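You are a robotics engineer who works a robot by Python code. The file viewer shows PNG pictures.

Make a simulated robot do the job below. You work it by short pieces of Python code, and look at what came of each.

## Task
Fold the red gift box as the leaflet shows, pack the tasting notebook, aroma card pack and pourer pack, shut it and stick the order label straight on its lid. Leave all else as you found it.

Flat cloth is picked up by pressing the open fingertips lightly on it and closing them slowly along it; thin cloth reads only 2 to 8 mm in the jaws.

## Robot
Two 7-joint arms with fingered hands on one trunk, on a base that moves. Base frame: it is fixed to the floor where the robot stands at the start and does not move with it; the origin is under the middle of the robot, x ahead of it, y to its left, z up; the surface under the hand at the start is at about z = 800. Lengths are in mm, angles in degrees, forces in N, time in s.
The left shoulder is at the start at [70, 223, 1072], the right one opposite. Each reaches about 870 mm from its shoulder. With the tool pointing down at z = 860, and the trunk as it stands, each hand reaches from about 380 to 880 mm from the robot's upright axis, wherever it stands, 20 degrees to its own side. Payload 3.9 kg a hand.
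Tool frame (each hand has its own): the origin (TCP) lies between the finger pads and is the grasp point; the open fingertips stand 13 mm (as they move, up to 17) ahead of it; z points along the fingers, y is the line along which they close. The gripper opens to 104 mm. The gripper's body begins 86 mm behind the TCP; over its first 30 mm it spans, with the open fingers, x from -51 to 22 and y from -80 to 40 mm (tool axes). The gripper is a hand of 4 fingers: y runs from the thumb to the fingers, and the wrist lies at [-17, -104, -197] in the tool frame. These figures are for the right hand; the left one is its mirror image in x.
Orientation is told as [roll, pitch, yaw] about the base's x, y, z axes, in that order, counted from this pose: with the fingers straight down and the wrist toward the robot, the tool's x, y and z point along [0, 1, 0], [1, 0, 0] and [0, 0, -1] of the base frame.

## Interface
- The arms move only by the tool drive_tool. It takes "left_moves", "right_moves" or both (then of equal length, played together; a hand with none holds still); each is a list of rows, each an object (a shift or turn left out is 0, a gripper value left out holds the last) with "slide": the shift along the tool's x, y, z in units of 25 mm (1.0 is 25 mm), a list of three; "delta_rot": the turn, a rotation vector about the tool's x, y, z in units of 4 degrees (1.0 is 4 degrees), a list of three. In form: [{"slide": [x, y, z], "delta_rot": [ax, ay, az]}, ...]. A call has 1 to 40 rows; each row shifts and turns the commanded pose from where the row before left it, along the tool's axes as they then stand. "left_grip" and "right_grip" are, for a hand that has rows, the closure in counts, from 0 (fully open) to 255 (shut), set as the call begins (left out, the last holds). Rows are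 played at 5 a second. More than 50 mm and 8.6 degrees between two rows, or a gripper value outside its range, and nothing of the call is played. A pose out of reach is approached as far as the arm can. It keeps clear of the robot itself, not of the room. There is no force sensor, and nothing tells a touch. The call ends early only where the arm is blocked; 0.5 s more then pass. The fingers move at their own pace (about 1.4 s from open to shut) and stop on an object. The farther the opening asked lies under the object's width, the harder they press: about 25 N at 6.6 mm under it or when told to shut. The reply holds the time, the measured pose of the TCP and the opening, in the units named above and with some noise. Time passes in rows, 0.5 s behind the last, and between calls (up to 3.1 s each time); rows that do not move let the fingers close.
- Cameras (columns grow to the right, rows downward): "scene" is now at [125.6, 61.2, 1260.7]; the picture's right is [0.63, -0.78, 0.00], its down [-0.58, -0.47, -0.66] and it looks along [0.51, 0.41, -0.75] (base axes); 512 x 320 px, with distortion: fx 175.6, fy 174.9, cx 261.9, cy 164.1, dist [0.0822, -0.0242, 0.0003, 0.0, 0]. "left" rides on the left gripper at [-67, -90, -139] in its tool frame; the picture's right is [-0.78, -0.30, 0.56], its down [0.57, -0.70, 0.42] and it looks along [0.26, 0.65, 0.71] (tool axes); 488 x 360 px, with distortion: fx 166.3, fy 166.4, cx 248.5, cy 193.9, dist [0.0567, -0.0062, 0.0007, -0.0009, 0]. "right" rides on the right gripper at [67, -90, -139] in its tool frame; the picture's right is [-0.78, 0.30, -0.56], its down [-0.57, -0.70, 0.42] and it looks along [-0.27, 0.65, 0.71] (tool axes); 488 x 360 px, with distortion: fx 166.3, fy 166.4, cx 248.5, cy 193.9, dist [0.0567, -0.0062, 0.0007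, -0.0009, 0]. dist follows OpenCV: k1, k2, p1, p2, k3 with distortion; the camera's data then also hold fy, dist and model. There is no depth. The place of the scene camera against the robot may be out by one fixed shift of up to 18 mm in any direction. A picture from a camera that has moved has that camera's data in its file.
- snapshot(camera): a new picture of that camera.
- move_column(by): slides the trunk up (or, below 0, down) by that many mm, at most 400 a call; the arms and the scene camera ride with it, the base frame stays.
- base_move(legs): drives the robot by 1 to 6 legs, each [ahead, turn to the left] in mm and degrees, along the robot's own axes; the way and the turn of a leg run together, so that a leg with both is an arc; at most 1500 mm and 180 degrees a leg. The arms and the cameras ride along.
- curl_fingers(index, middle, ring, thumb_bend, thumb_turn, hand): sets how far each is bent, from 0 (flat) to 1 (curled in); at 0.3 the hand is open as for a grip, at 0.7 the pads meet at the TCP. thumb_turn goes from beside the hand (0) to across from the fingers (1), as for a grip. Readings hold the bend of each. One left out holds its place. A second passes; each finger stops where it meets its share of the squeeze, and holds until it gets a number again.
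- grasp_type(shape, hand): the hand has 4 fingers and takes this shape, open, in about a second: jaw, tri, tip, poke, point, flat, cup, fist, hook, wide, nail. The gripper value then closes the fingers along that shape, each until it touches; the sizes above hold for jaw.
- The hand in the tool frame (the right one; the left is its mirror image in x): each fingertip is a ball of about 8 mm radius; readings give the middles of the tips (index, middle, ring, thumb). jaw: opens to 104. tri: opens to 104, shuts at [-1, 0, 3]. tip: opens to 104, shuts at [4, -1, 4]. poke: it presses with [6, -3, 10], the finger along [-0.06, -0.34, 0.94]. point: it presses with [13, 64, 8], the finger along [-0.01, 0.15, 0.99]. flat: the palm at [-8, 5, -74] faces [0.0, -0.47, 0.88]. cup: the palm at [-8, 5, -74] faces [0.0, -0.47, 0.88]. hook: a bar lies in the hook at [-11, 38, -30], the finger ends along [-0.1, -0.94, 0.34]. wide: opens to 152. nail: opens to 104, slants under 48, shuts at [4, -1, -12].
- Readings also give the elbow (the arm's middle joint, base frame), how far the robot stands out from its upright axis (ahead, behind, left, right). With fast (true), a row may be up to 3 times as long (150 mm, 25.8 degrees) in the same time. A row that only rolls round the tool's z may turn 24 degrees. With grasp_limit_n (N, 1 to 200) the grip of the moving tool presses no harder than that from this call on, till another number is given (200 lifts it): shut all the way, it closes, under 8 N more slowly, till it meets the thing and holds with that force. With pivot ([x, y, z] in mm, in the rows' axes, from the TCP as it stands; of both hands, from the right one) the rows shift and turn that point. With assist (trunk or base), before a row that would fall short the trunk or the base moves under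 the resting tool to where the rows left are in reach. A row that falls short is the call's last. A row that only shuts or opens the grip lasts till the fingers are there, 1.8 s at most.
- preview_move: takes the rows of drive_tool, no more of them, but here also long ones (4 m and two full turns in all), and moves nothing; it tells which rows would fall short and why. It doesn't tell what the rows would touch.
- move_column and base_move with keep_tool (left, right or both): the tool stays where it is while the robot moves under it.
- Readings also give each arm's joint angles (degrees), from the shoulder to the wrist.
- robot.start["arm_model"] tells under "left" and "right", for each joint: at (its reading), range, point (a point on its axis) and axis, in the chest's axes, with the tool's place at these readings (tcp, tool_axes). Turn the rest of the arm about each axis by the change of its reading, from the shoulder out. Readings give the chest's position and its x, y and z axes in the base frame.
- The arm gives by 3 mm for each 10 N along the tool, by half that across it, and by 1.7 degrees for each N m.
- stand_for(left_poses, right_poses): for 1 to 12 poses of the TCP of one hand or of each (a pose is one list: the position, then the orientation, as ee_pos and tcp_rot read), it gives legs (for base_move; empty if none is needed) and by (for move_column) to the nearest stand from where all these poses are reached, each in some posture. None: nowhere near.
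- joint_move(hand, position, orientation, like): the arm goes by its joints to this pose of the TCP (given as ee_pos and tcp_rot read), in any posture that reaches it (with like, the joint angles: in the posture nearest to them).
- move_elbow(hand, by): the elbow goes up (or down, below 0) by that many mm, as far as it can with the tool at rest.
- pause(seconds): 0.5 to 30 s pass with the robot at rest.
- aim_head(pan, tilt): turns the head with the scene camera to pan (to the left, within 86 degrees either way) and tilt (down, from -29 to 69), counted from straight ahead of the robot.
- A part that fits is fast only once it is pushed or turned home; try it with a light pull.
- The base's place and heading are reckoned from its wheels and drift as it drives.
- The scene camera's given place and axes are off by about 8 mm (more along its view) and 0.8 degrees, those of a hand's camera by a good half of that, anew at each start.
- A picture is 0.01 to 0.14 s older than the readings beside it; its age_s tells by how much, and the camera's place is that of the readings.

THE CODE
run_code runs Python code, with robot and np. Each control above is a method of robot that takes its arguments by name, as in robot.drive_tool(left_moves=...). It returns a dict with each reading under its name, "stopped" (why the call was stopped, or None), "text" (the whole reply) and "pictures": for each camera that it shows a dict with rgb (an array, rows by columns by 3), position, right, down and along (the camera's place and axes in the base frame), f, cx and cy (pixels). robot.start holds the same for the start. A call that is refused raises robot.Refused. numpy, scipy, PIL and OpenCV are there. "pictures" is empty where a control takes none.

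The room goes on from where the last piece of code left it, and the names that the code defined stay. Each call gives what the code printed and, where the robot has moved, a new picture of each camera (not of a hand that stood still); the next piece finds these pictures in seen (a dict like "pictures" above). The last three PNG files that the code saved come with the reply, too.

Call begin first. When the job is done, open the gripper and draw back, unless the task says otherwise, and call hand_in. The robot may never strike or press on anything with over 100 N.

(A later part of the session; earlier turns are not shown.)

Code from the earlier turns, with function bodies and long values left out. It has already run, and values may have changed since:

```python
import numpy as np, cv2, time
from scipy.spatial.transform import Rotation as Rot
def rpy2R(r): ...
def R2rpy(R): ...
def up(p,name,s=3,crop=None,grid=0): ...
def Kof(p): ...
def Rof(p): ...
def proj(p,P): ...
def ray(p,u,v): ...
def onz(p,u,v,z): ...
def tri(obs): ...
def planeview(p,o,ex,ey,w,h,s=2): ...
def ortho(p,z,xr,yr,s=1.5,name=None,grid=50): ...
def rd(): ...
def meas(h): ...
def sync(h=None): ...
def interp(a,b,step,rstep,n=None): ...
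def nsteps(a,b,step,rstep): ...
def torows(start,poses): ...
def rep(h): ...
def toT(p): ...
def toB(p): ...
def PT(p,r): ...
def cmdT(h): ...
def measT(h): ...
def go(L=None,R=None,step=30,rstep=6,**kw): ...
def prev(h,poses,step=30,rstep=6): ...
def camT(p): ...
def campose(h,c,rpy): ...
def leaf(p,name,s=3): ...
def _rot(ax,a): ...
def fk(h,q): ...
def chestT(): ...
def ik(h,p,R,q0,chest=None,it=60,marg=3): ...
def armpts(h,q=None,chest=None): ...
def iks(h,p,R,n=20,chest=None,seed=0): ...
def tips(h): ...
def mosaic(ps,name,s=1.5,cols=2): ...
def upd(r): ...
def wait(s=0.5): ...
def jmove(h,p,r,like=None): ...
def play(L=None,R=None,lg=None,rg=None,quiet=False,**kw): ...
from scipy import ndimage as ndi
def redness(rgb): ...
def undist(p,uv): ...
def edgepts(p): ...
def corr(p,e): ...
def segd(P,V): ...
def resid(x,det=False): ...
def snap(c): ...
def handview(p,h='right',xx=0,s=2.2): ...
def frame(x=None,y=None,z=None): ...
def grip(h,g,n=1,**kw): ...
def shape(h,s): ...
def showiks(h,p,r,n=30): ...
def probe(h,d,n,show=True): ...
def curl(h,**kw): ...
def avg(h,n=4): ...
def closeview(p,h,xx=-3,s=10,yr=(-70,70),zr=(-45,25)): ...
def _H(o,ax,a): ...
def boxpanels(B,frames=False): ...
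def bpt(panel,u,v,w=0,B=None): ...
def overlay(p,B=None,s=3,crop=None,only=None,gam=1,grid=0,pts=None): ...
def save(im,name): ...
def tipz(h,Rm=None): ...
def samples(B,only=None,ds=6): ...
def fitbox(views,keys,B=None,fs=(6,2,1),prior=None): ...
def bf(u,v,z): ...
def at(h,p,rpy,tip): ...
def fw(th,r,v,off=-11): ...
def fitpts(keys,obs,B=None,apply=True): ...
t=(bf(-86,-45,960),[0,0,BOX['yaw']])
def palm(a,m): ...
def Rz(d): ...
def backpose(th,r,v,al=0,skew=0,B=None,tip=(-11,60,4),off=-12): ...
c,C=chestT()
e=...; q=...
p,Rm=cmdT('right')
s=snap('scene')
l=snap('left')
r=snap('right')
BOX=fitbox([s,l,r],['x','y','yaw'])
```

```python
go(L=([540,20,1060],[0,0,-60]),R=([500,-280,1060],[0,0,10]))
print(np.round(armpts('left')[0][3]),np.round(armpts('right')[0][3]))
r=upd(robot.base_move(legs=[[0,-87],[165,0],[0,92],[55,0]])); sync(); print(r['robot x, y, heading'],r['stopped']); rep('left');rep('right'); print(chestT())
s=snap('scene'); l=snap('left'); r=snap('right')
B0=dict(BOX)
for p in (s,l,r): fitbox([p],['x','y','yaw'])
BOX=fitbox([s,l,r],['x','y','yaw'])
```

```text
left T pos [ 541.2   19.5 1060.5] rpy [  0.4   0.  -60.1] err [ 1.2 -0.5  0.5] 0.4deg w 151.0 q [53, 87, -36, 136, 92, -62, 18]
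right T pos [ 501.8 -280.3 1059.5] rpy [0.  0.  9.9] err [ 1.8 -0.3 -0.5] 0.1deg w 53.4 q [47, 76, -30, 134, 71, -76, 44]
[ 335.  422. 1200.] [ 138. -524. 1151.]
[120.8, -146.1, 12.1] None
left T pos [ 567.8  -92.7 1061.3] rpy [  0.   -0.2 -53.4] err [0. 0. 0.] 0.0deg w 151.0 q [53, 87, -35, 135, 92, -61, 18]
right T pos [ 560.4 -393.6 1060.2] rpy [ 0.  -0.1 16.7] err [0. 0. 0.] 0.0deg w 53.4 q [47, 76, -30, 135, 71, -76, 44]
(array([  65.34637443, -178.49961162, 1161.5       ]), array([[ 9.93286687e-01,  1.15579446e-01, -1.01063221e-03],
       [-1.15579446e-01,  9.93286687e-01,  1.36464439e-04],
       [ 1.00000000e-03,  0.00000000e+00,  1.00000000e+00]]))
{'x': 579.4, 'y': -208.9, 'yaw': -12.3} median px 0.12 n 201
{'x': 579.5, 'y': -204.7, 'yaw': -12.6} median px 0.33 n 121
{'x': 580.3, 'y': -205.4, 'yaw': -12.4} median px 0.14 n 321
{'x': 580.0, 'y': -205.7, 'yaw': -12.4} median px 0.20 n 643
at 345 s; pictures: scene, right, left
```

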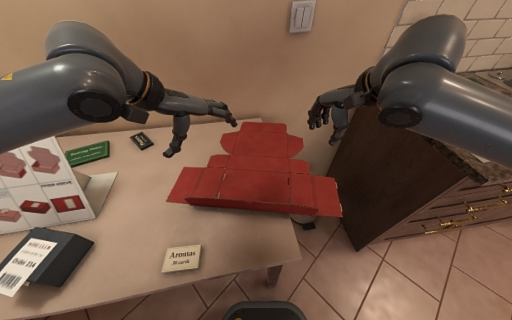

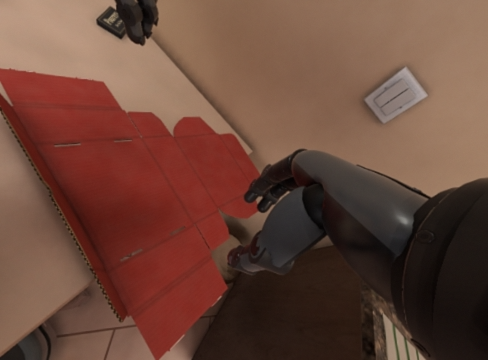

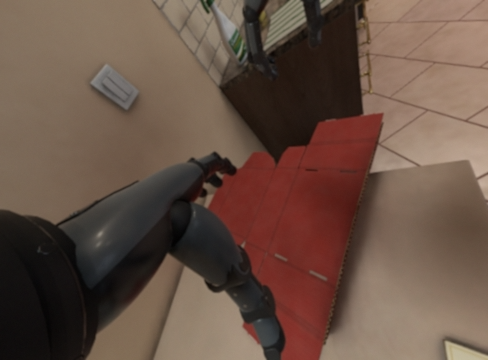

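```python
print(onz(s,300,258,800),onz(s,292,221,800),onz(s,262,119,800))
c,C=chestT()
tipP=(-11,27,4)
for cz in (1160,1100,1060):
    ch=(np.array([c[0],c[1],cz]),C); q=np.array([20,50,-20,80,120,-60,-20.])
    print(cz)
    for th in (138,100,60,30,0):
        q,e,a=ik('right',*backpose(th,55,-90,8,0,None,tipP),q,chest=ch); print('  ',th,np.round(q),round(e),round(a),np.round(armpts('right',q,ch)[0][[3,5]]).tolist())
    q,e,a=ik('left',bf(-20,20,790),[0,0,-100],rd()['left_joint angles'],chest=ch); print(np.round(q),e,np.round(armpts('left',q,ch)[0][[3,5]]).tolist())
save(ortho(s,802,(300,1050),(-560,200),1.2),'a.png')
```

```text
[ 338.35013042 -314.73570583  800.        ] [ 443.32187832 -317.53333871  800.        ] [1003.52931403 -287.99380595  800.        ]
1160
   138 [ 27.  34. -21.  74. 124. -75. -45.] 0 0 [[254.0, -566.0, 959.0], [596.0, -542.0, 880.0]]
   100 [ 41.  29. -24.  49. 131. -84. -18.] 0 0 [[316.0, -537.0, 990.0], [642.0, -552.0, 861.0]]
   60 [  59.   16.   21.    5.   88. -100.    6.] 19 1 [[383.0, -481.0, 1053.0], [644.0, -556.0, 829.0]]
   30 [ 56.  16.  25.   5.  88. -98.  33.] 36 2 [[375.0, -483.0, 1039.0], [626.0, -553.0, 801.0]]
   0 [ 53.  15.  27.   5.  88. -96.  60.] 36 2 [[366.0, -483.0, 1023.0], [604.0, -546.0, 771.0]]
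[ 47.  52. -61. 106.  90. -55. -42.] 0.06689902744428508 [[389.0, 193.0, 1054.0], [599.0, -82.0, 987.0]]
1100
   138 [ 27.  39. -19.  84. 126. -72. -37.] 0 0 [[249.0, -586.0, 912.0], [596.0, -542.0, 880.0]]
   100 [ 38.  36. -24.  63. 134. -79.  -8.] 0 0 [[299.0, -565.0, 936.0], [642.0, -552.0, 861.0]]
   60 [ 50.  27. -27.  33. 139. -89.  18.] 0 0 [[352.0, -518.0, 963.0], [668.0, -558.0, 815.0]]
   30 [  50.   12.   25.   26.   89. -100.   47.] 6 1 [[359.0, -471.0, 947.0], [657.0, -556.0, 778.0]]
   0 [ 50.  12.  26.  21.  89. -97.  71.] 3 0 [[357.0, -472.0, 944.0], [637.0, -551.0, 744.0]]
[ 49.  55. -56. 111.  93. -60. -38.] 0.020962905571509392 [[392.0, 202.0, 1016.0], [600.0, -82.0, 987.0]]
1060
   138 [ 28.  42. -18.  88. 127. -70. -32.] 0 0 [[249.0, -597.0, 883.0], [596.0, -542.0, 880.0]]
   100 [ 39.  39. -23.  70. 135. -77.  -3.] 0 0 [[295.0, -579.0, 905.0], [642.0, -552.0, 861.0]]
   60 [ 47.  33. -28.  48. 142. -84.  25.] 0 0 [[333.0, -547.0, 921.0], [668.0, -558.0, 814.0]]
   30 [ 50.  29. -31.  35. 146. -86.  47.] 0 0 [[348.0, -526.0, 923.0], [664.0, -557.0, 774.0]]
   0 [ 46.  30. -35.  38. 152. -81.  73.] 0 0 [[333.0, -533.0, 908.0], [641.0, -552.0, 742.0]]
[ 52.  57. -53. 114.  96. -63. -35.] 0.009615329951728467 [[395.0, 206.0, 991.0], [600.0, -82.0, 987.0]]
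at 345 s; pictures: a.png
```

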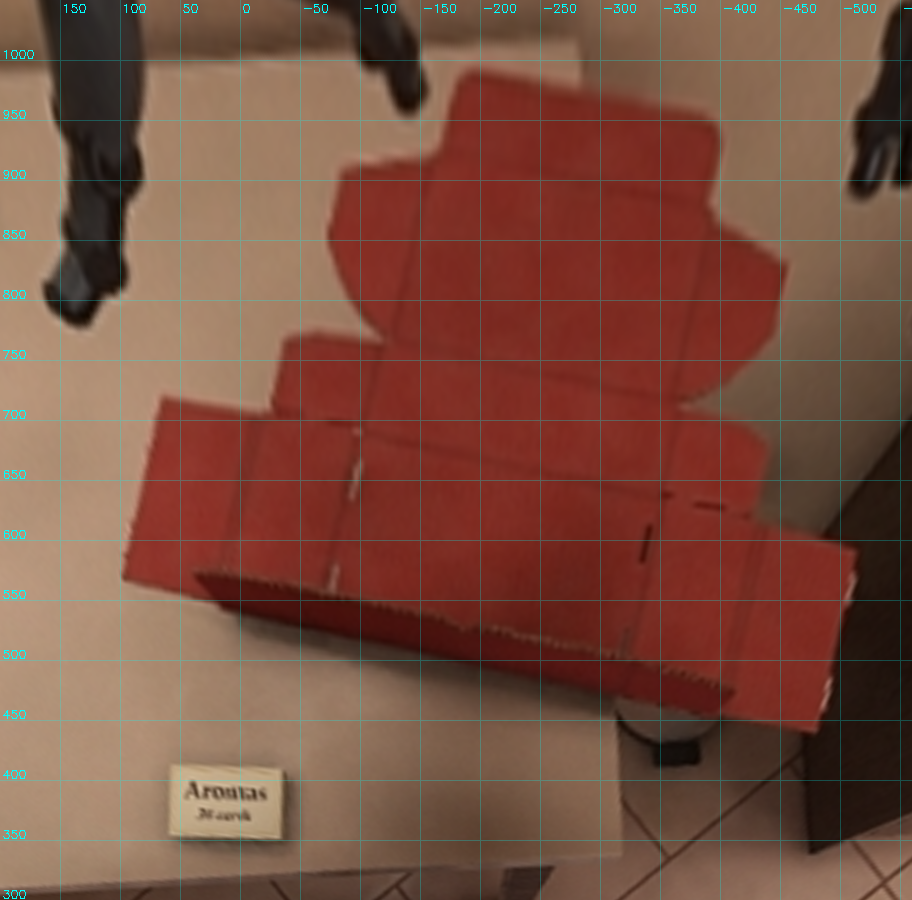

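```python
lib6=r'''
def ptpoly(P,V):
    """distance of points to planar polygon"""
    n=np.cross(V[1]-V[0],V[2]-V[1]); 
    if np.linalg.norm(n)<1e-6: n=np.cross(V[2]-V[0],V[3]-V[1])
    n/=np.linalg.norm(n); e1=(V[1]-V[0])/np.linalg.norm(V[1]-V[0]); e2=np.cross(n,e1)
    U=np.c_[(P-V[0])@e1,(P-V[0])@e2]; W=np.c_[(V-V[0])@e1,(V-V[0])@e2].astype(np.float32); h=(P-V[0])@n
    d=np.array([max(0,-cv2.pointPolygonTest(W,(float(a),float(b)),True)) for a,b in U])
    return np.hypot(d,h)
def seg(a,b,r,n=5,r2=None):
    return [(*(np.array(a)+(np.array(b)-np.array(a))*t),r+((r2 or r)-r)*t) for t in np.linspace(0,1,n)]
def fingerpts(k,tip):
    """two-link guess: knuckle, bend, tip"""
    k=np.array(k,float);tip=np.array(tip,float);d=tip-k;L=np.linalg.norm(d);Lf=[90,96,92]
    return k,tip,d,L
def handballs(h,tips_=None):
    T=np.array(rd()[h+'_fingertips'] if tips_ is None else tips_,float).copy()
    if h=='left': T[:,0]*=-1
    o={}
    for i,(k,Lf) in enumerate((([11,33,-81],87),([-11,35,-84],96),([-33,33,-84],89))):
        k=np.array(k,float);d=T[i]-k;L=np.linalg.norm(d); b=np.sqrt(max(0,(Lf/2)**2-(L/2)**2))*0.9
        nrm=np.array([0,d[2],-d[1]])/np.hypot(d[1],d[2]); m=k+d*.5+nrm*b
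        o['f%d'%i]=seg(k,m,11,4,10)+seg(m,T[i],10,5,8)[1:]
    k=np.array([5,-25,-95.]);d=T[3]-k;L=np.linalg.norm(d); b=np.sqrt(max(0,52**2-(L/2)**2))*0.9
    nrm=np.array([0,-d[2],d[1]])/np.hypot(d[1],d[2]); m=k+d*.5+nrm*b
    o['thumb']=seg(k,m,16,4,12)+seg(m,T[3],12,5,9)[1:]
    o['palm']=sum([seg([x,25,-87],[x*.6-8,-45,-122],13,5,20) for x in (10,-12,-35)],[])
    o['flange']=seg([-17,-52,-130],[-17,-75,-160],33,3)
    o['cam']=[(70,-98,-148,24)]+seg([10,-65,-145],[60,-90,-145],8,3)
    o['wrist']=[(-17,-104,-197,50)]
    o={k:np.array(v) for k,v in o.items()}
    if h=='left':
        for v in o.values(): v[:,0]*=-1
    return o
def balls(h,pose,q=None,chest=None,tips_=None):
    p,R=pose; R=np.asarray(R,float); R=rpy2R(R) if R.shape==(3,) else R
    o={k:np.c_[v[:,:3]@R.T+p,v[:,3]] for k,v in handballs(h,tips_).items()}
    if q is not None:
        c,C=chest if chest is not None else chestT(); x,X,pts,axs=fk(h,q); pts=pts@C.T+c; a5=C@axs[4]
        s=np.dot(pts[5]-pts[4],a5); o['fore']=np.array(seg(pts[4]-a5*np.sign(s)*100,pts[4]+a5*s,48,10,42)); o['elbow']=np.array([(*pts[3],62)])
    return o
def clear(h,pose,B=None,q=None,chest=None,tips_=None,thr=12,skip=()):
    out=[]
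    PN=boxpanels(B or BOX)
    for k,v in balls(h,pose,q,chest,tips_).items():
        for nme,V in PN.items():
            if nme in skip: continue
            d=(ptpoly(v[:,:3],V)-v[:,3]).min()
            if d<thr: out.append('%s-%s %.0f'%(k,nme,d))
        on=(v[:,1]+v[:,3]*.7>TBL['yr'](v[:,0]))&(v[:,0]+v[:,3]*.7>TBL['xf'])
        if on.any():
            d=(v[on,2]-v[on,3]-800).min()
            if d<thr: out.append('%s-table %.0f'%(k,d))
    return out
TBL={'yr':lambda x:-315+(x-340)*0.041,'xf':315}
'''
open('lib6.py','w').write(lib6); exec(lib6)
TP=[[10,27,4],[-11,27,4],[-31,27,0],[40,42,-54]]
ch=(np.array([c[0],c[1],1050]),C)
for v0,al,sk in ((-90,8,0),(-110,8,0),(-110,0,0),(-110,8,10)):
    q=np.array([46,30,-35,38,152,-81,73.]); print(v0,al,sk)
    for th in (0,30,60,100,138):
        t=backpose(th,58,v0,al,sk,None,tipP); q,e,a=ik('right',*t,q,chest=ch); print('  ',th,np.round(q),round(e),clear('right',t,dict(BOX,back=th),q,ch,TP,skip=['back']))
```

```text
-90 8 0
   0 [ 46.  31. -35.  40. 152. -80.  74.] 0 ['f0-lid 4', 'fore-inR 9']
   30 [ 50.  30. -31.  38. 147. -85.  49.] 0 ['f0-lid 4']
   60 [ 47.  35. -29.  50. 144. -82.  26.] 0 ['f0-lid 4']
   100 [ 40.  41. -25.  72. 138. -75.  -3.] 0 ['f0-lid 4']
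   138 [ 29.  45. -20.  90. 131. -68. -32.] 0 ['f0-lid 4']
-110 8 0
   0 [ 46.  33. -35.  39. 153. -83.  74.] 0 ['f0-lid 4', 'f0-wingR 7']
   30 [ 49.  32. -31.  37. 147. -87.  49.] 0 ['f0-lid 4', 'f0-wingR 7']
   60 [ 47.  36. -29.  49. 144. -85.  26.] 0 ['f0-lid 4', 'f0-wingR 7']
   100 [ 39.  43. -24.  71. 139. -77.  -3.] 0 ['f0-lid 4', 'f0-wingR 7']
   138 [ 28.  46. -19.  89. 132. -70. -33.] 0 ['f0-lid 4', 'f0-wingR 7']
-110 0 0
   0 [ 45.  39. -39.  51. 151. -75.  79.] 0 ['f0-lid 4', 'f0-wingR 7']
   30 [ 44.  40. -34.  56. 147. -74.  55.] 0 ['f0-lid 4', 'f0-wingR 7']
   60 [ 40.  43. -29.  66. 144. -71.  31.] 0 ['f0-lid 4', 'f0-wingR 7']
   100 [ 32.  45. -22.  81. 139. -67.  -2.] 0 ['f0-lid 4', 'f0-wingR 7']
   138 [ 22.  44. -15.  92. 133. -66. -35.] 0 ['f0-lid 4', 'f0-wingR 7']
-110 8 10
   0 [  51.   14.   27.   28.   88. -107.   81.] 19 ['f0-lid 5', 'f0-wingR 10', 'f2-bearR 11', 'fore-inR 5']
   30 [  56.   16.   21.   27.   89. -107.   55.] 7 ['f0-lid 5', 'f0-wingR 10', 'f2-bearR 11']
   60 [  47.   13.   19.   52.   88. -107.   40.] 0 ['f0-lid 5', 'f0-wingR 10', 'f2-bearR 11']
   100 [  34.    9.   17.   82.   85. -104.   16.] 0 ['f0-lid 5', 'f0-wingR 10', 'f2-bearR 11']
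   138 [ 21.   5.  15. 103.  81. -98. -14.] 0 ['f0-lid 5', 'f0-wingR 10', 'f2-bearR 11']
at 345 s; pictures: none, as the robot has not moved
```

```python
go(L=(bf(-18,20,1020),[0,0,-100]),R=([560,-450,1100],[0,0,30]))
upd(robot.move_column(by=-110)); sync()
go(L=(bf(-18,20,803),[0,0,-100]),step=15)
go(L=(bf(-18,20,790),[0,0,-100]),step=4)
curl('right',index=0.55,middle=0.55,ring=0.55,thumb_turn=0,thumb_bend=1); wait(1); print(rd()['right_fingertips'])
tipP=np.array(rd()['right_fingertips'][1])
t0=backpose(0,54,-232,4,0,None,tipP)
tA=(t0[0]+[0,0,130],t0[1]); q,e,a=ik('right',*tA,[46,39,-35,55,152,-80,74.]); print(np.round(q),e)
tB=(bf(120,-260,960),backpose(100,54,-232,4,0,None,tipP)[1])
print(prev('right',[tB,tA,(t0[0]+[0,0,-15],t0[1])])[:400])
```

```text
left T pos [ 564.9 -182.4 1018.6] rpy [  -0.1    0.  -100. ] err [-1.8 -0.1 -1.4] 0.1deg w 151.0 q [60, 59, -42, 115, 106, -74, -28]
right T pos [ 560.7 -450.4 1100. ] rpy [ 0.2  0.  30. ] err [ 0.7 -0.4  0. ] 0.2deg w 53.4 q [42, 83, -17, 126, 92, -73, 17]
left T pos [ 565.4 -182.4  801. ] rpy [ -0.2  -0.1 -99.9] err [-1.3 -0.2 -2. ] 0.2deg w 151.0 q [52, 57, -51, 115, 97, -65, -34]
left T pos [ 566.3 -183.3  795.7] rpy [  0.3  -0.4 -99.9] err [-0.5 -1.   5.7] 0.5deg w 152.0 q [52, 57, -51, 114, 96, -64, -34]
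right [0.55, 0.55, 0.55, 0.99, 0.56] [[9.5, 27.1, 3.7], [-10.5, 27.9, 3.7], [-31.2, 26.9, 1.6], [31.7, 34.8, -33.7]]
[[9.5, 27.1, 3.7], [-10.5, 27.9, 3.7], [-31.2, 26.9, 1.6], [37.3, 37.3, -42.4]]
[ 42.  58. -30.  61. 160. -83.  90.] 0.08144439637891616
every row is in reach
right fingertips at the last pose, as now bent (base frame): [[799.0, -219.0, 776.0], [779.0, -221.0, 776.0], [759.0, -226.0, 774.0], [831.0, -244.0, 737.0]]
at 355 s; pictures: scene, right, left
```

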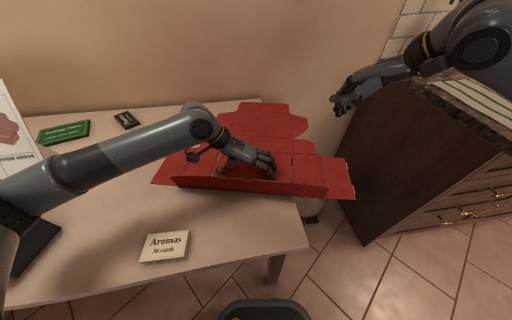

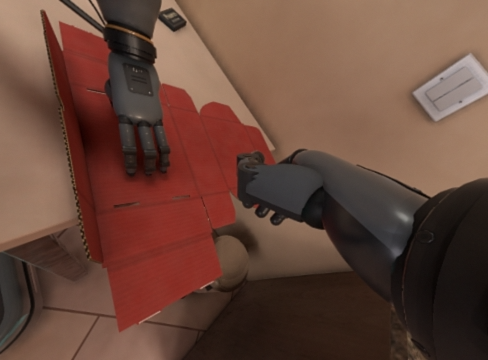

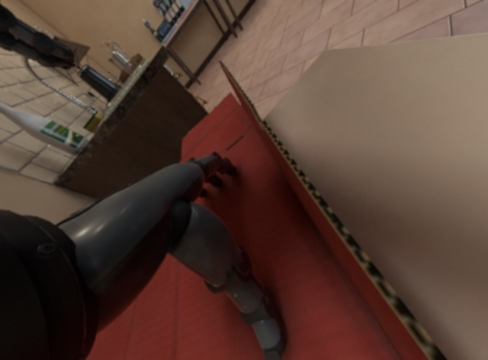

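```python
go(R=[tB,tA],step=30,rstep=8)
def chk(h,B=None,thr=12,skip=()): print(h,clear(h,measT(h),B,rd()[h+'_joint angles'],thr=thr,skip=skip))
t1=(t0[0]+[0,0,-12],t0[1]); q,e,a=ik('right',*t1,rd()['right_joint angles']); print(clear('right',t1,None,q,thr=20), clear('right',(t0[0]+[0,0,30],t0[1]),None,q,thr=20))
go(R=t1,step=15); chk('right',thr=25); print(np.round(armpts('right')[0][3]))
```

```text
right T pos [ 672.2 -486.8  938.9] rpy [180.   49.4  77.5] err [ 1.3 -2.   0.2] 0.3deg w 52.9 q [36, 49, -12, 64, 143, -86, 98]
[] []
right T pos [ 669.9 -486.5  797.3] rpy [179.8  49.4  77.5] err [-1.1 -1.7  0.6] 0.3deg w 52.9 q [46, 34, -12, 25, 130, -101, 76]
right []
[ 328. -559.  916.]
at 363 s; pictures: scene, right
```

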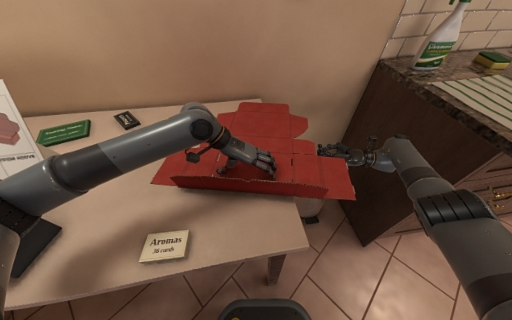

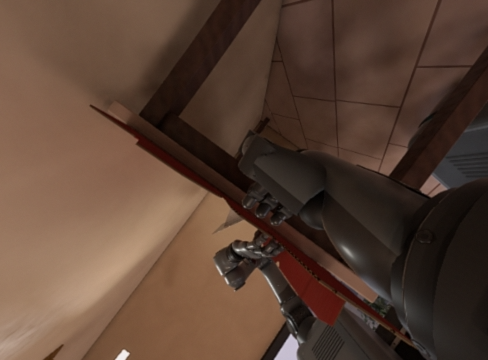

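```python
for v in (-160,-112):
    t=backpose(0,54,v,4,0,None,tipP,off=-22); go(R=t,step=12); chk('right',thr=25)
go(R=[backpose(th,54,-112,4,0,None,tipP) for th in (0,15,30,45)],step=6,rstep=3); rep('left')
BOX['back']=44; chk('right',thr=15)
s=snap('scene'); l=snap('left'); BOX=fitbox([s],['x','y','yaw','back','lid'])
save(overlay(s,crop=(130,50,400,230),s=4),'a.png')
```

```text
right T pos [ 686.9 -415.6  798.6] rpy [179.8  49.4  77.5] err [ 0.5 -1.1 -0.1] 0.3deg w 52.9 q [39, 33, -16, 44, 134, -88, 81]
right ['f0-bearR 14', 'f0-wingR 24', 'f1-bearR 14', 'f2-bearR 15']
right T pos [ 697.5 -367.3  799.4] rpy [179.7  49.4  77.4] err [0.8 0.3 0.7] 0.3deg w 52.9 q [39, 29, -18, 48, 132, -82, 82]
right ['f0-back 13', 'f0-lid 14', 'f0-bearR 18', 'f0-wingR 15', 'f1-back 13', 'f1-bearR 19', 'f2-back 14', 'f2-bearR 18', 'thumb-bearR 24']
right T pos [ 675.6 -364.2  851.2] rpy [122.9  32.5  38.2] err [ 1.9 -1.7 -1.1] 0.3deg w 51.1 q [39, 30, -13, 55, 128, -84, 46]
left T pos [ 567.3 -184.3  795.6] rpy [   0.4   -0.8 -100. ] err [ 0.5 -2.1  5.6] 0.9deg w 152.0 q [51, 57, -51, 114, 96, -64, -35]
right ['f0-back 8', 'f0-lid 9', 'f0-bearR 14', 'f0-wingR 11', 'f1-back 7', 'f1-bearR 13', 'f2-back 7', 'f2-bearR 11']
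{'x': 584.7, 'y': -210.9, 'yaw': -11.9, 'back': 34.2, 'lid': 2.6} median px 0.17 n 137
at 370 s; pictures: scene, right, a.png
```

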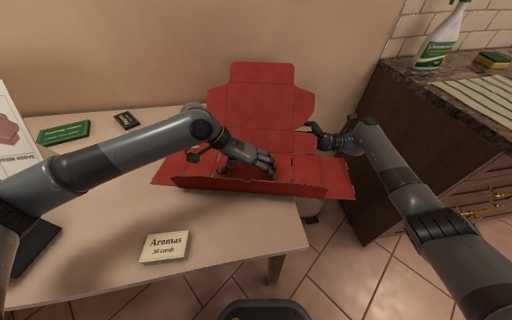

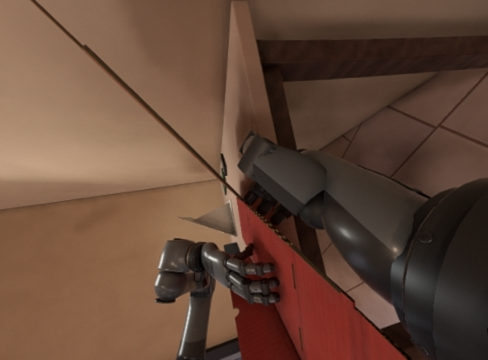

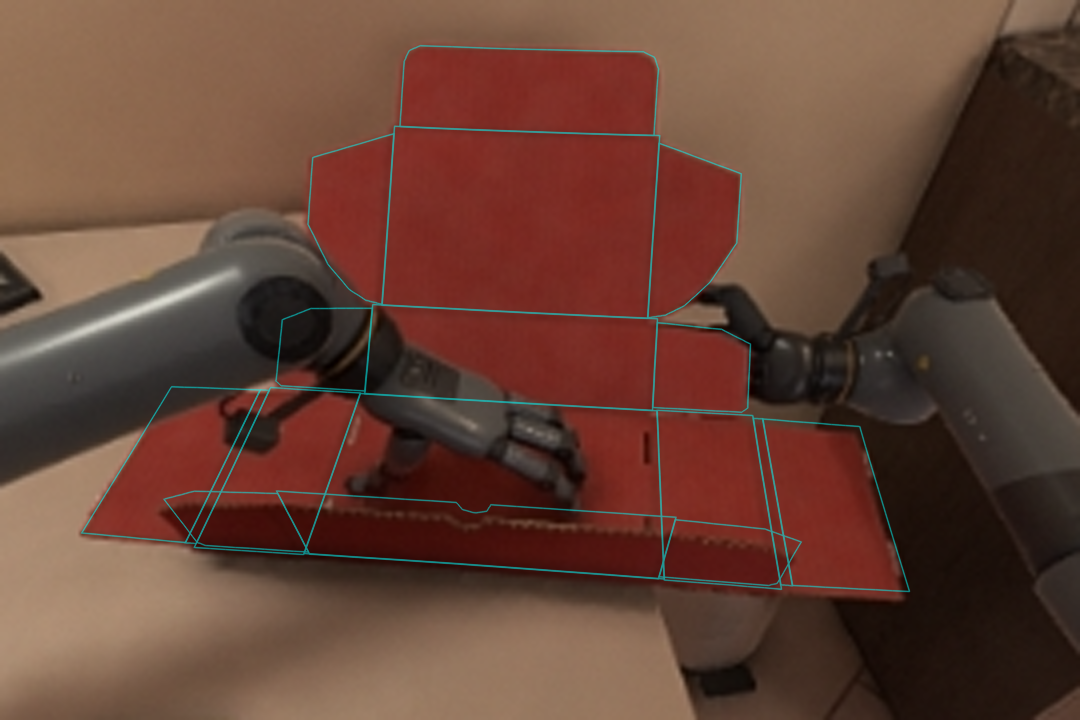

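```python
BOX.update(x=580.5,y=-206,yaw=-12.4,lid=0)
path=[backpose(th,56,v,4,0,None,tipP,off=-10) for th,v in ((55,-100),(70,-80),(85,-70),(100,-70))]
print(clear('left',measT('left'),dict(BOX,back=100),rd()['left_joint angles'],thr=30,skip=['base']))
go(R=path,step=6,rstep=3); rep('left'); wait(1)
BOX['back']=95
s=snap('scene'); BOX=fitbox([s],['x','y','yaw','back'])
save(overlay(s,crop=(130,20,400,230),s=4),'a.png')
```

```text
['f0-table 4', 'f1-table 3', 'f2-table 6', 'thumb-sideL 21', 'thumb-table 0', 'flange-lid 28', 'wrist-lid 7', 'wrist-tuck 22', 'wrist-wingL 6']
right T pos [ 626.5 -307.9  869.6] rpy [83.4 -7.4 28.7] err [2.8 0.8 3.6] 0.3deg w 53.5 q [31, 29, -10, 80, 119, -76, 6]
left T pos [ 567.1 -183.9  795.4] rpy [   0.4   -0.7 -100. ] err [ 0.4 -1.6  5.4] 0.8deg w 152.0 q [52, 57, -51, 114, 96, -64, -35]
{'x': 583.8, 'y': -207.5, 'yaw': -12.4, 'back': 98.6} median px 0.17 n 193
at 375 s; pictures: scene, right, a.png
```

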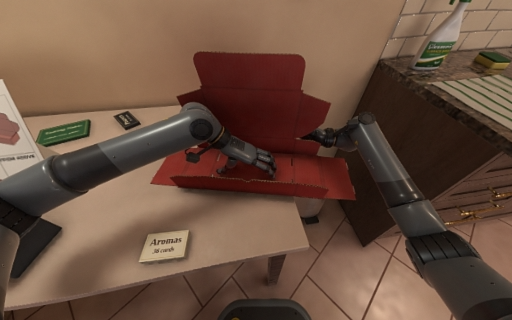

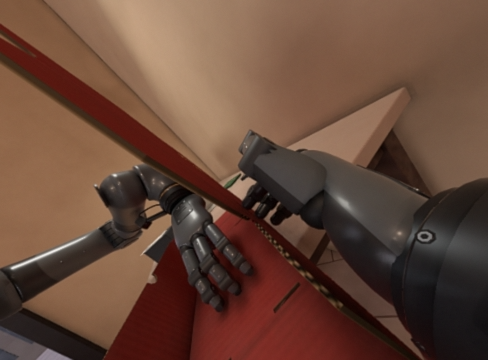

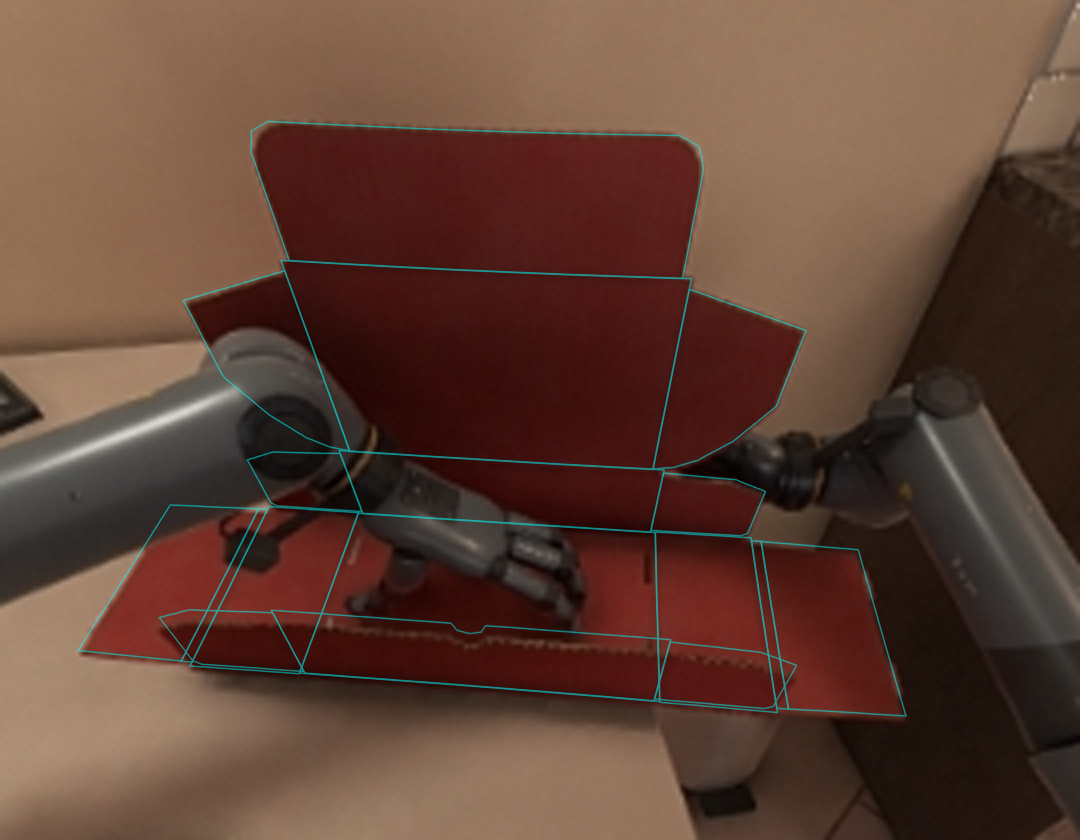

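```python
go(R=[backpose(th,56,v,4,0,None,tipP,off=-10) for th,v in ((80,-70),(65,-80),(52,-90))],step=10,rstep=5)
p,Rm=cmdT('left'); go(L=[(p+[0,0,30],Rm),(p+[0,20,120],Rm),(bf(-30,200,950),[0,0,-60])],step=20)
s=snap('scene'); l=snap('left'); r=snap('right'); BOX['back']=64; BOX=fitbox([s,l],['x','y','yaw','back'])
mosaic([overlay(s,crop=(130,30,380,220),s=3),overlay(l,s=1.6)],'a.png',1)
```

```text
right T pos [ 677.6 -340.8  861.9] rpy [116.9  27.6  35.3] err [1.9 0.6 2.2] 0.2deg w 52.7 q [40, 29, -13, 58, 127, -81, 41]
left T pos [597.9  -6.5 949.2] rpy [ -0.2  -0.2 -60. ] err [ 0.5 -0.8 -0.8] 0.3deg w 151.6 q [45, 96, -29, 124, 112, -59, -10]
{'x': 579.3, 'y': -207.4, 'yaw': -12.6, 'back': 56.1} median px 0.25 n 576
at 382 s; pictures: scene, right, left, a.png
```

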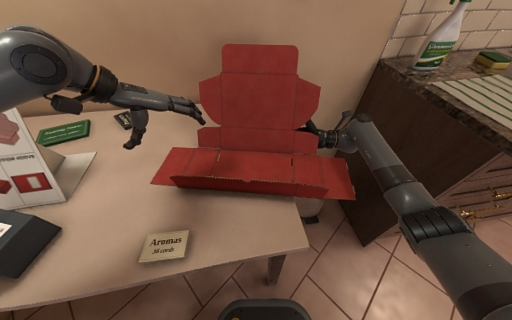

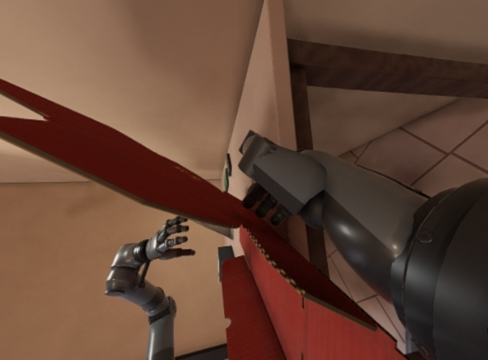

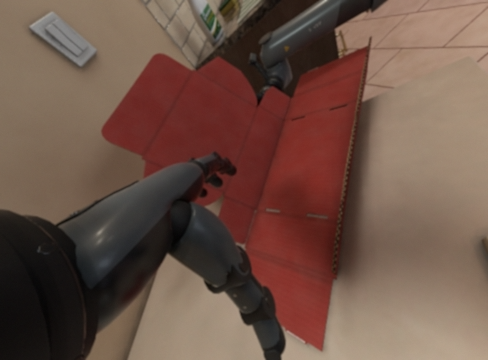

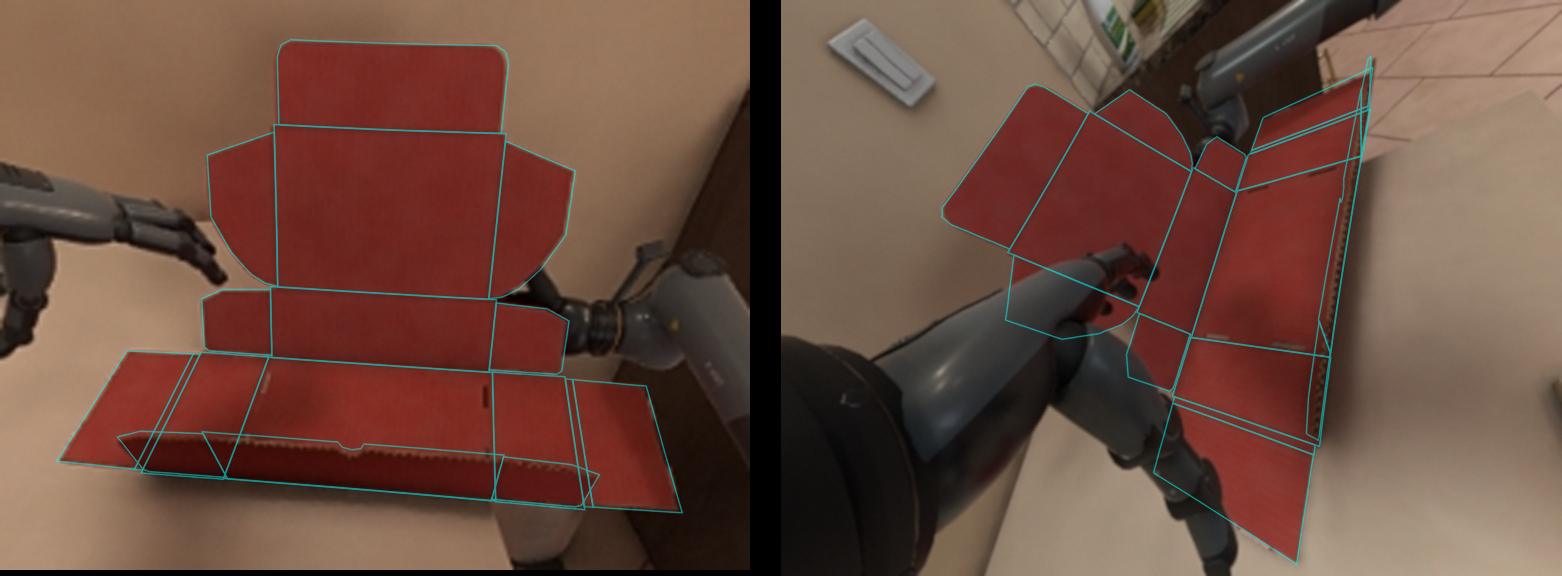

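```python
BOX.update(x=579.8,y=-206.5,yaw=-12.5,front=84)
grip('left',55); wait(); print(rd()['left_fingertips'])
z0=810.5-tipz('left')[:,2].min(); print(z0)
tl=(bf(-3,258,z0-8),[0,0,-24]); q,e,a=ik('left',*tl,rd()['left_joint angles']); print(np.round(q),e,clear('left',tl,dict(BOX,back=142),q,thr=25,skip=['inL','spL','sideL']),np.round(armpts('left',q)[0][3]))
path=[(th,backpose(th,58,v,al,0,None,tipP,off=-10)) for th,v,al in ((60,-80,6),(75,-55,10),(90,-40,12),(105,-40,12),(120,-40,12),(132,-40,12),(142,-40,12))]
q=rd()['right_joint angles']
for th,t in path:
    q,e,a=ik('right',*t,q); print(th,np.round(q),round(e),clear('right',t,dict(BOX,back=th),q,thr=8,skip=['back']))
```

```text
[[-12.3, 65.7, -1.3], [10.2, 67.8, -1.0], [37.0, 68.4, -4.4], [0.9, -67.9, -3.1]]
809.5
[ 29.  94. -44. 127.  61. -43.  40.] 0.054193271659051995 ['f0-bearL 17', 'f0-table -5', 'f1-table -6', 'f2-table -2', 'thumb-table -4', 'cam-wingL 14'] [ 266.  307. 1071.]
60 [ 39.  28. -13.  60. 126. -82.  35.] 0 ['f0-lid 3']
75 [ 42.  25. -13.  59. 124. -85.  21.] 0 ['f0-lid 3']
90 [ 41.  25. -13.  64. 121. -84.  10.] 0 ['f0-lid 3']
105 [ 38.  26. -13.  73. 118. -82.   1.] 0 ['f0-lid 3']
120 [ 34.  27. -12.  82. 114. -80.  -9.] 0 ['f0-lid 3']
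132 [ 31.  28. -12.  88. 111. -77. -18.] 0 ['f0-lid 3']
142 [ 28.  28. -12.  93. 109. -76. -25.] 0 ['f0-lid 3']
at 384 s; pictures: scene, left
```

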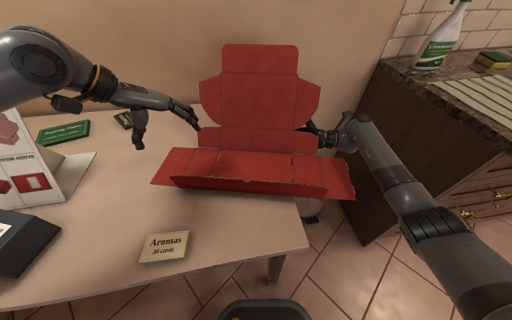

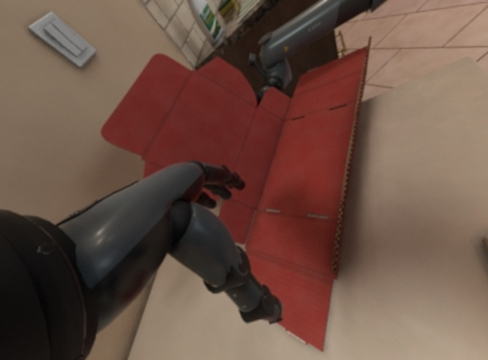

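```python
go(L=[(bf(-3,258,900),[0,0,-24]),(bf(-3,258,z0+6),[0,0,-24])],step=15)
go(L=tl,step=4)
go(R=[t for th,t in path[:4]],step=6,rstep=3); rep('left')
s=snap('scene'); BOX['back']=103; B=fitbox([s],['x','y','yaw','back'])
save(overlay(s,B,crop=(130,20,400,230),s=3),'a.png')
```

```text
left T pos [633.1  44.2 814. ] rpy [ -0.1  -0.1 -24.1] err [ 0.4 -1.8 -1.5] 0.2deg w 118.9 q [30, 94, -43, 128, 63, -43, 39]
left T pos [632.4  45.2 808.1] rpy [  0.3  -1.3 -24.1] err [-0.3 -0.8  6.6] 1.3deg w 120.2 q [28, 94, -43, 128, 60, -42, 40]
right T pos [ 627.  -280.2  868. ] rpy [ 78.4 -10.   37.2] err [1.2 1.5 1.3] 0.3deg w 53.9 q [38, 26, -13, 73, 118, -82, 0]
left T pos [632.3  45.3 808.4] rpy [  0.3  -1.5 -24.6] err [-0.4 -0.7  6.9] 1.6deg w 119.1 q [28, 94, -43, 128, 60, -41, 40]
{'x': 578.6, 'y': -209.7, 'yaw': -12.5, 'back': 103.0} median px 0.04 n 10
at 392 s; pictures: scene, right, left, a.png
```

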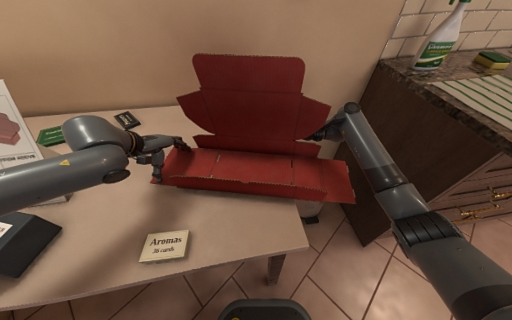

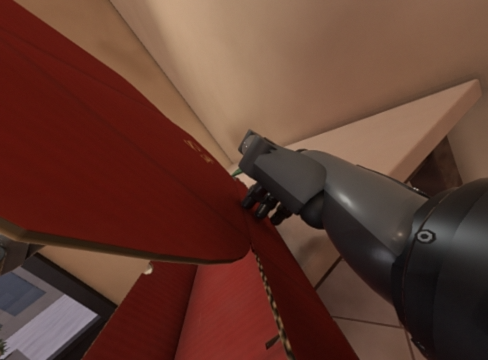

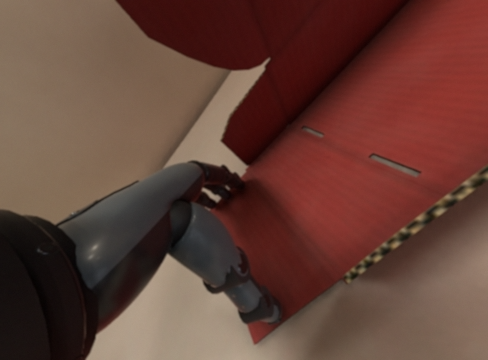

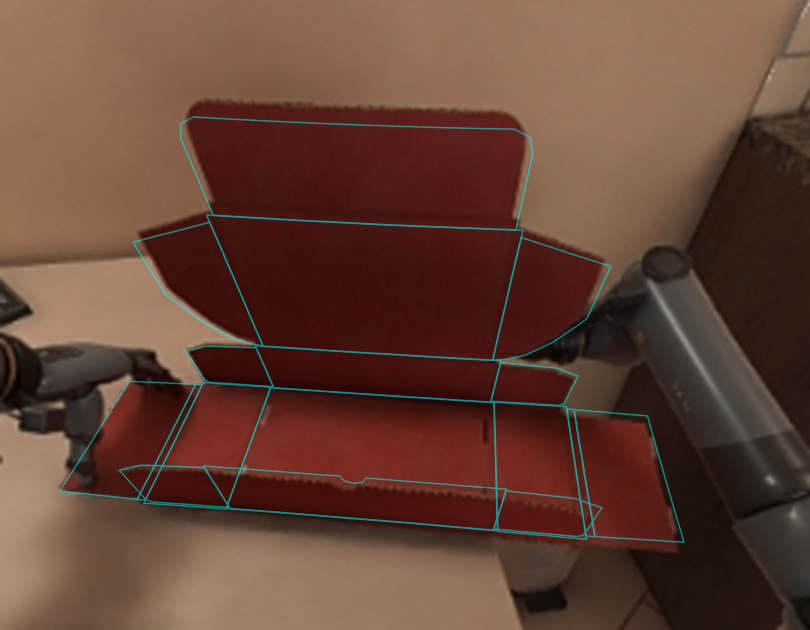

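```python
def edgepts(p,minR=45):
    f=p['rgb'].astype(np.float32); rn=redness(p['rgb']); G=cv2.GaussianBlur(f[...,1],(0,0),0.5)
    m=(rn>0.3)&(f[...,0]>minR)
    lab,n=ndi.label(m)
    if n==0: return np.zeros((0,2))
    sz=ndi.sum(m,lab,range(1,n+1)); m=np.isin(lab,np.where(sz>max(300,sz.max()*0.15))[0]+1)
    sm=cv2.GaussianBlur(m.astype(np.float32),(0,0),1.5); gy,gx=np.gradient(sm)
    cs=cv2.findContours(m.astype(np.uint8),cv2.RETR_EXTERNAL,cv2.CHAIN_APPROX_NONE)[0]
    if not len(cs): return np.zeros((0,2))
    out=[];ts=np.linspace(-3,4,29)
    for x,y in np.concatenate(cs)[:,0]:
        if x<6 or y<6 or x>m.shape[1]-7 or y>m.shape[0]-7: continue
        nn=-np.array([gx[y,x],gy[y,x]]); nn/=np.linalg.norm(nn)+1e-9
        co=[y+ts*nn[1],x+ts*nn[0]]
        g=ndi.map_coordinates(G,co,order=1); r=ndi.map_coordinates(rn,co,order=1)
        if g[-1]<70 or r[-1]>0.22 or r[-1]<0.04 or r[0]<0.33: continue
        th=(g[0]+g[-1])/2; i=np.argmax(g>th)
        if i==0: continue
        t=ts[i-1]+(th-g[i-1])/(g[i]-g[i-1])*0.25
        out.append([x+t*nn[0],y+t*nn[1]])
    return np.array(out).reshape(-1,2)
l=snap('left'); r=snap('right'); BOX['back']=100; BOX=fitbox([s,l,r],['x','y','yaw','back'])
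go(R=[backpose(th,58,-40,12,0,None,tipP,off=-9) for th in (115,127,137,145)],step=5,rstep=3); rep('left'); wait(2)
s=snap('scene'); l=snap('left'); r=snap('right'); BOX['back']=142; BOX=fitbox([s,l,r],['x','y','yaw','back','lid'])
i1=overlay(s,crop=(130,30,400,260),s=2.5)
go(R=[backpose(th,58,-40,12,0,None,tipP,off=-10) for th in (125,105,85,68)],step=8,rstep=4); wait(2)
s=snap('scene'); l=snap('left'); r=snap('right'); BOX['back']=90; BOX=fitbox([s,l,r],['x','y','yaw','back','lid'])
mosaic([i1,overlay(s,crop=(130,20,400,250),s=2.5)],'a.png',1)
```

```text
{'x': 576.4, 'y': -204.4, 'yaw': -13.8, 'back': 99.0} median px 0.48 n 979
right T pos [ 586.4 -273.5  840.5] rpy [ 42.8 -33.4  49.3] err [ 1.4 -1.6  4.6] 0.9deg w 53.0 q [25, 29, -12, 97, 108, -73, -27]
left T pos [632.7  44.6 808.3] rpy [  0.3  -1.5 -24.6] err [-0.  -1.4  6.8] 1.6deg w 118.6 q [28, 94, -43, 128, 60, -41, 40]
{'x': 572.9, 'y': -207.3, 'yaw': -14.3, 'back': 134.6, 'lid': 5.1} median px 0.26 n 512
right T pos [ 658.2 -295.7  868.2] rpy [106.5  14.3  36.7] err [-0.6 -1.   0.6] 0.4deg w 52.2 q [42, 24, -12, 58, 124, -84, 27]
{'x': 573.1, 'y': -201.4, 'yaw': -14.5, 'back': 108.6, 'lid': -16.5} median px 0.86 n 880
at 405 s; pictures: scene, right, a.png
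```

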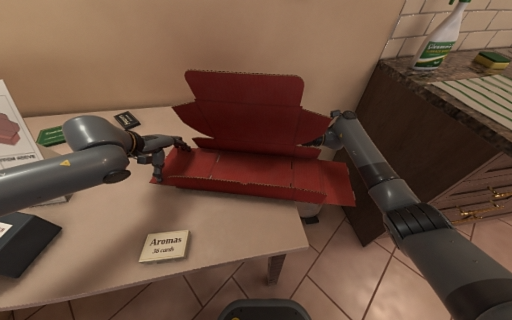

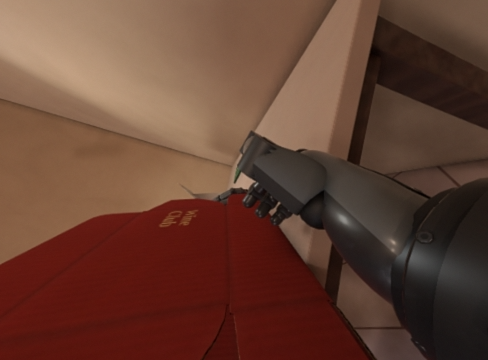

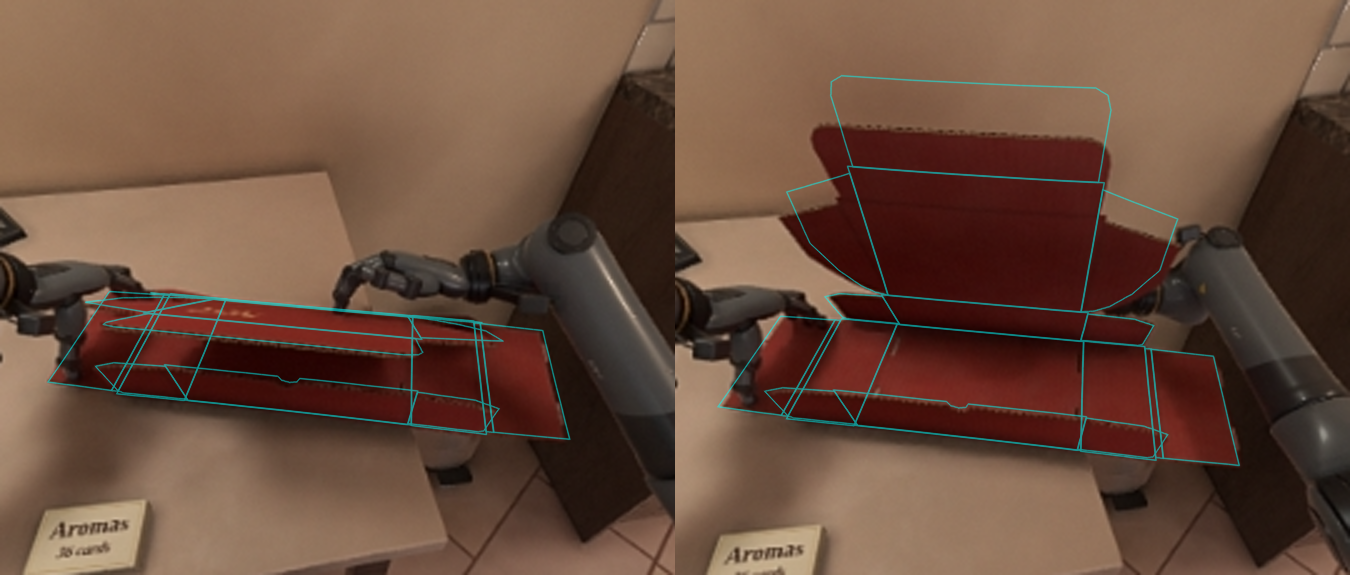

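```python
BOX.update(back=107,lid=0); BOX=fitbox([s,l,r],['x','y','yaw','back','lid','tuck'],fs=(2,1))
wait(10)
s=snap('scene'); l=snap('left'); r=snap('right'); BOX=fitbox([s,l,r],['x','y','yaw','back','lid','tuck'],fs=(2,1))
mosaic([overlay(s,crop=(130,20,400,250),s=2.5),overlay(l,s=1.6)],'a.png',1)
```

```text
{'x': 572.5, 'y': -202.2, 'yaw': -14.6, 'back': 108.4, 'lid': -1.8, 'tuck': 0.5} median px 0.44 n 880
{'x': 572.6, 'y': -202.3, 'yaw': -14.5, 'back': 108.7, 'lid': -2.5, 'tuck': 1.1} median px 0.49 n 850
at 415 s; pictures: scene, a.png
```

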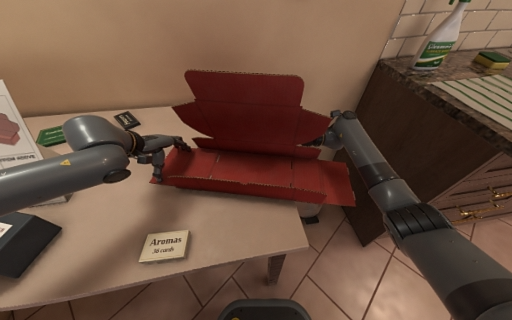

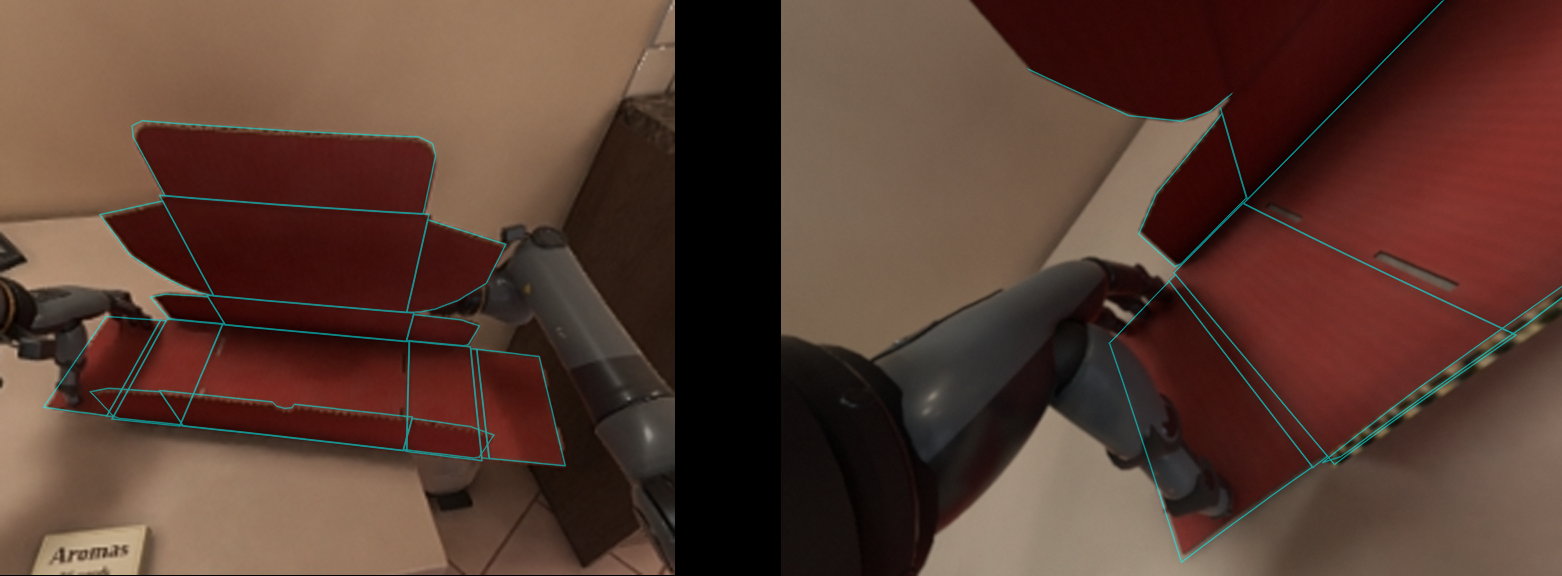

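```python
t=backpose(68,58,-235,4,0,None,tipP,off=-10)
go(R=t,step=20)
tC=(bf(-10,-290,960),[0,-10,45]); print(prev('right',[(t[0]+[-20,-20,90],t[1]),tC])[:200])
go(R=[(t[0]+[-20,-20,90],t[1]),tC],step=25,rstep=8)
shape('right','flat'); wait(); FT_R=np.array(rd()['right_fingertips'][1])
RP=[0,-8,BOX['yaw']+45]
def bw(th,r,v,off=9): return bpt('back',84.3+r,v,off,dict(BOX,back=th))
path=[(108,at('right',bw(108,72,-60,60),RP,FT_R))]+[(th,at('right',bw(th,72,-40),RP,FT_R)) for th in (110,95,80,70)]
q=rd()['right_joint angles']
for th,t in path:
    q,e,a=ik('right',*t,q); print(th,np.round(q),round(e),clear('right',t,dict(BOX,back=min(th,108)),q,thr=10,skip=['back']))
```

```text
right T pos [ 608.8 -475.9  869.2] rpy [104.4  16.3  28.5] err [ 1.5 -0.3  0.4] 0.4deg w 52.3 q [30, 41, -3, 63, 130, -92, 28]
every row is in reach
right fingertips at the last pose, as now bent (base frame): [[625.0, -265.0, 963.0], [642.0, -274.0, 962.0], [661.0, -284.0, 965.0], [598.0, -246.0, 1021.0]]
right T pos [ 488.9 -479.7  959.2] rpy [ -0.5 -10.   45.1] err [-1.6  0.9 -0.8] 0.5deg w 52.3 q [5, 65, 22, 135, 96, -79, -8]
108 [  -7.  -20.  -25.  141.   -5. -101.  -26.] 36 ['thumb-front -10', 'thumb-fearR -1']
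110 [   3.  -20.  -19.  134.   -2. -101.  -23.] 0 ['f1-lid 7', 'f2-lid -4']
95 [   8.  -20.  -16.  131.   -1. -102.  -23.] 0 ['f1-lid 6', 'f2-lid -6']
80 [  12.  -20.  -12.  128.    0. -101.  -23.] 0 ['f1-lid 6', 'f2-lid -4']
70 [  14.  -19.  -10.  126.    1. -101.  -24.] 0 ['f1-lid 6', 'f2-lid -3', 'fore-table -8']
at 423 s; pictures: scene, right
```

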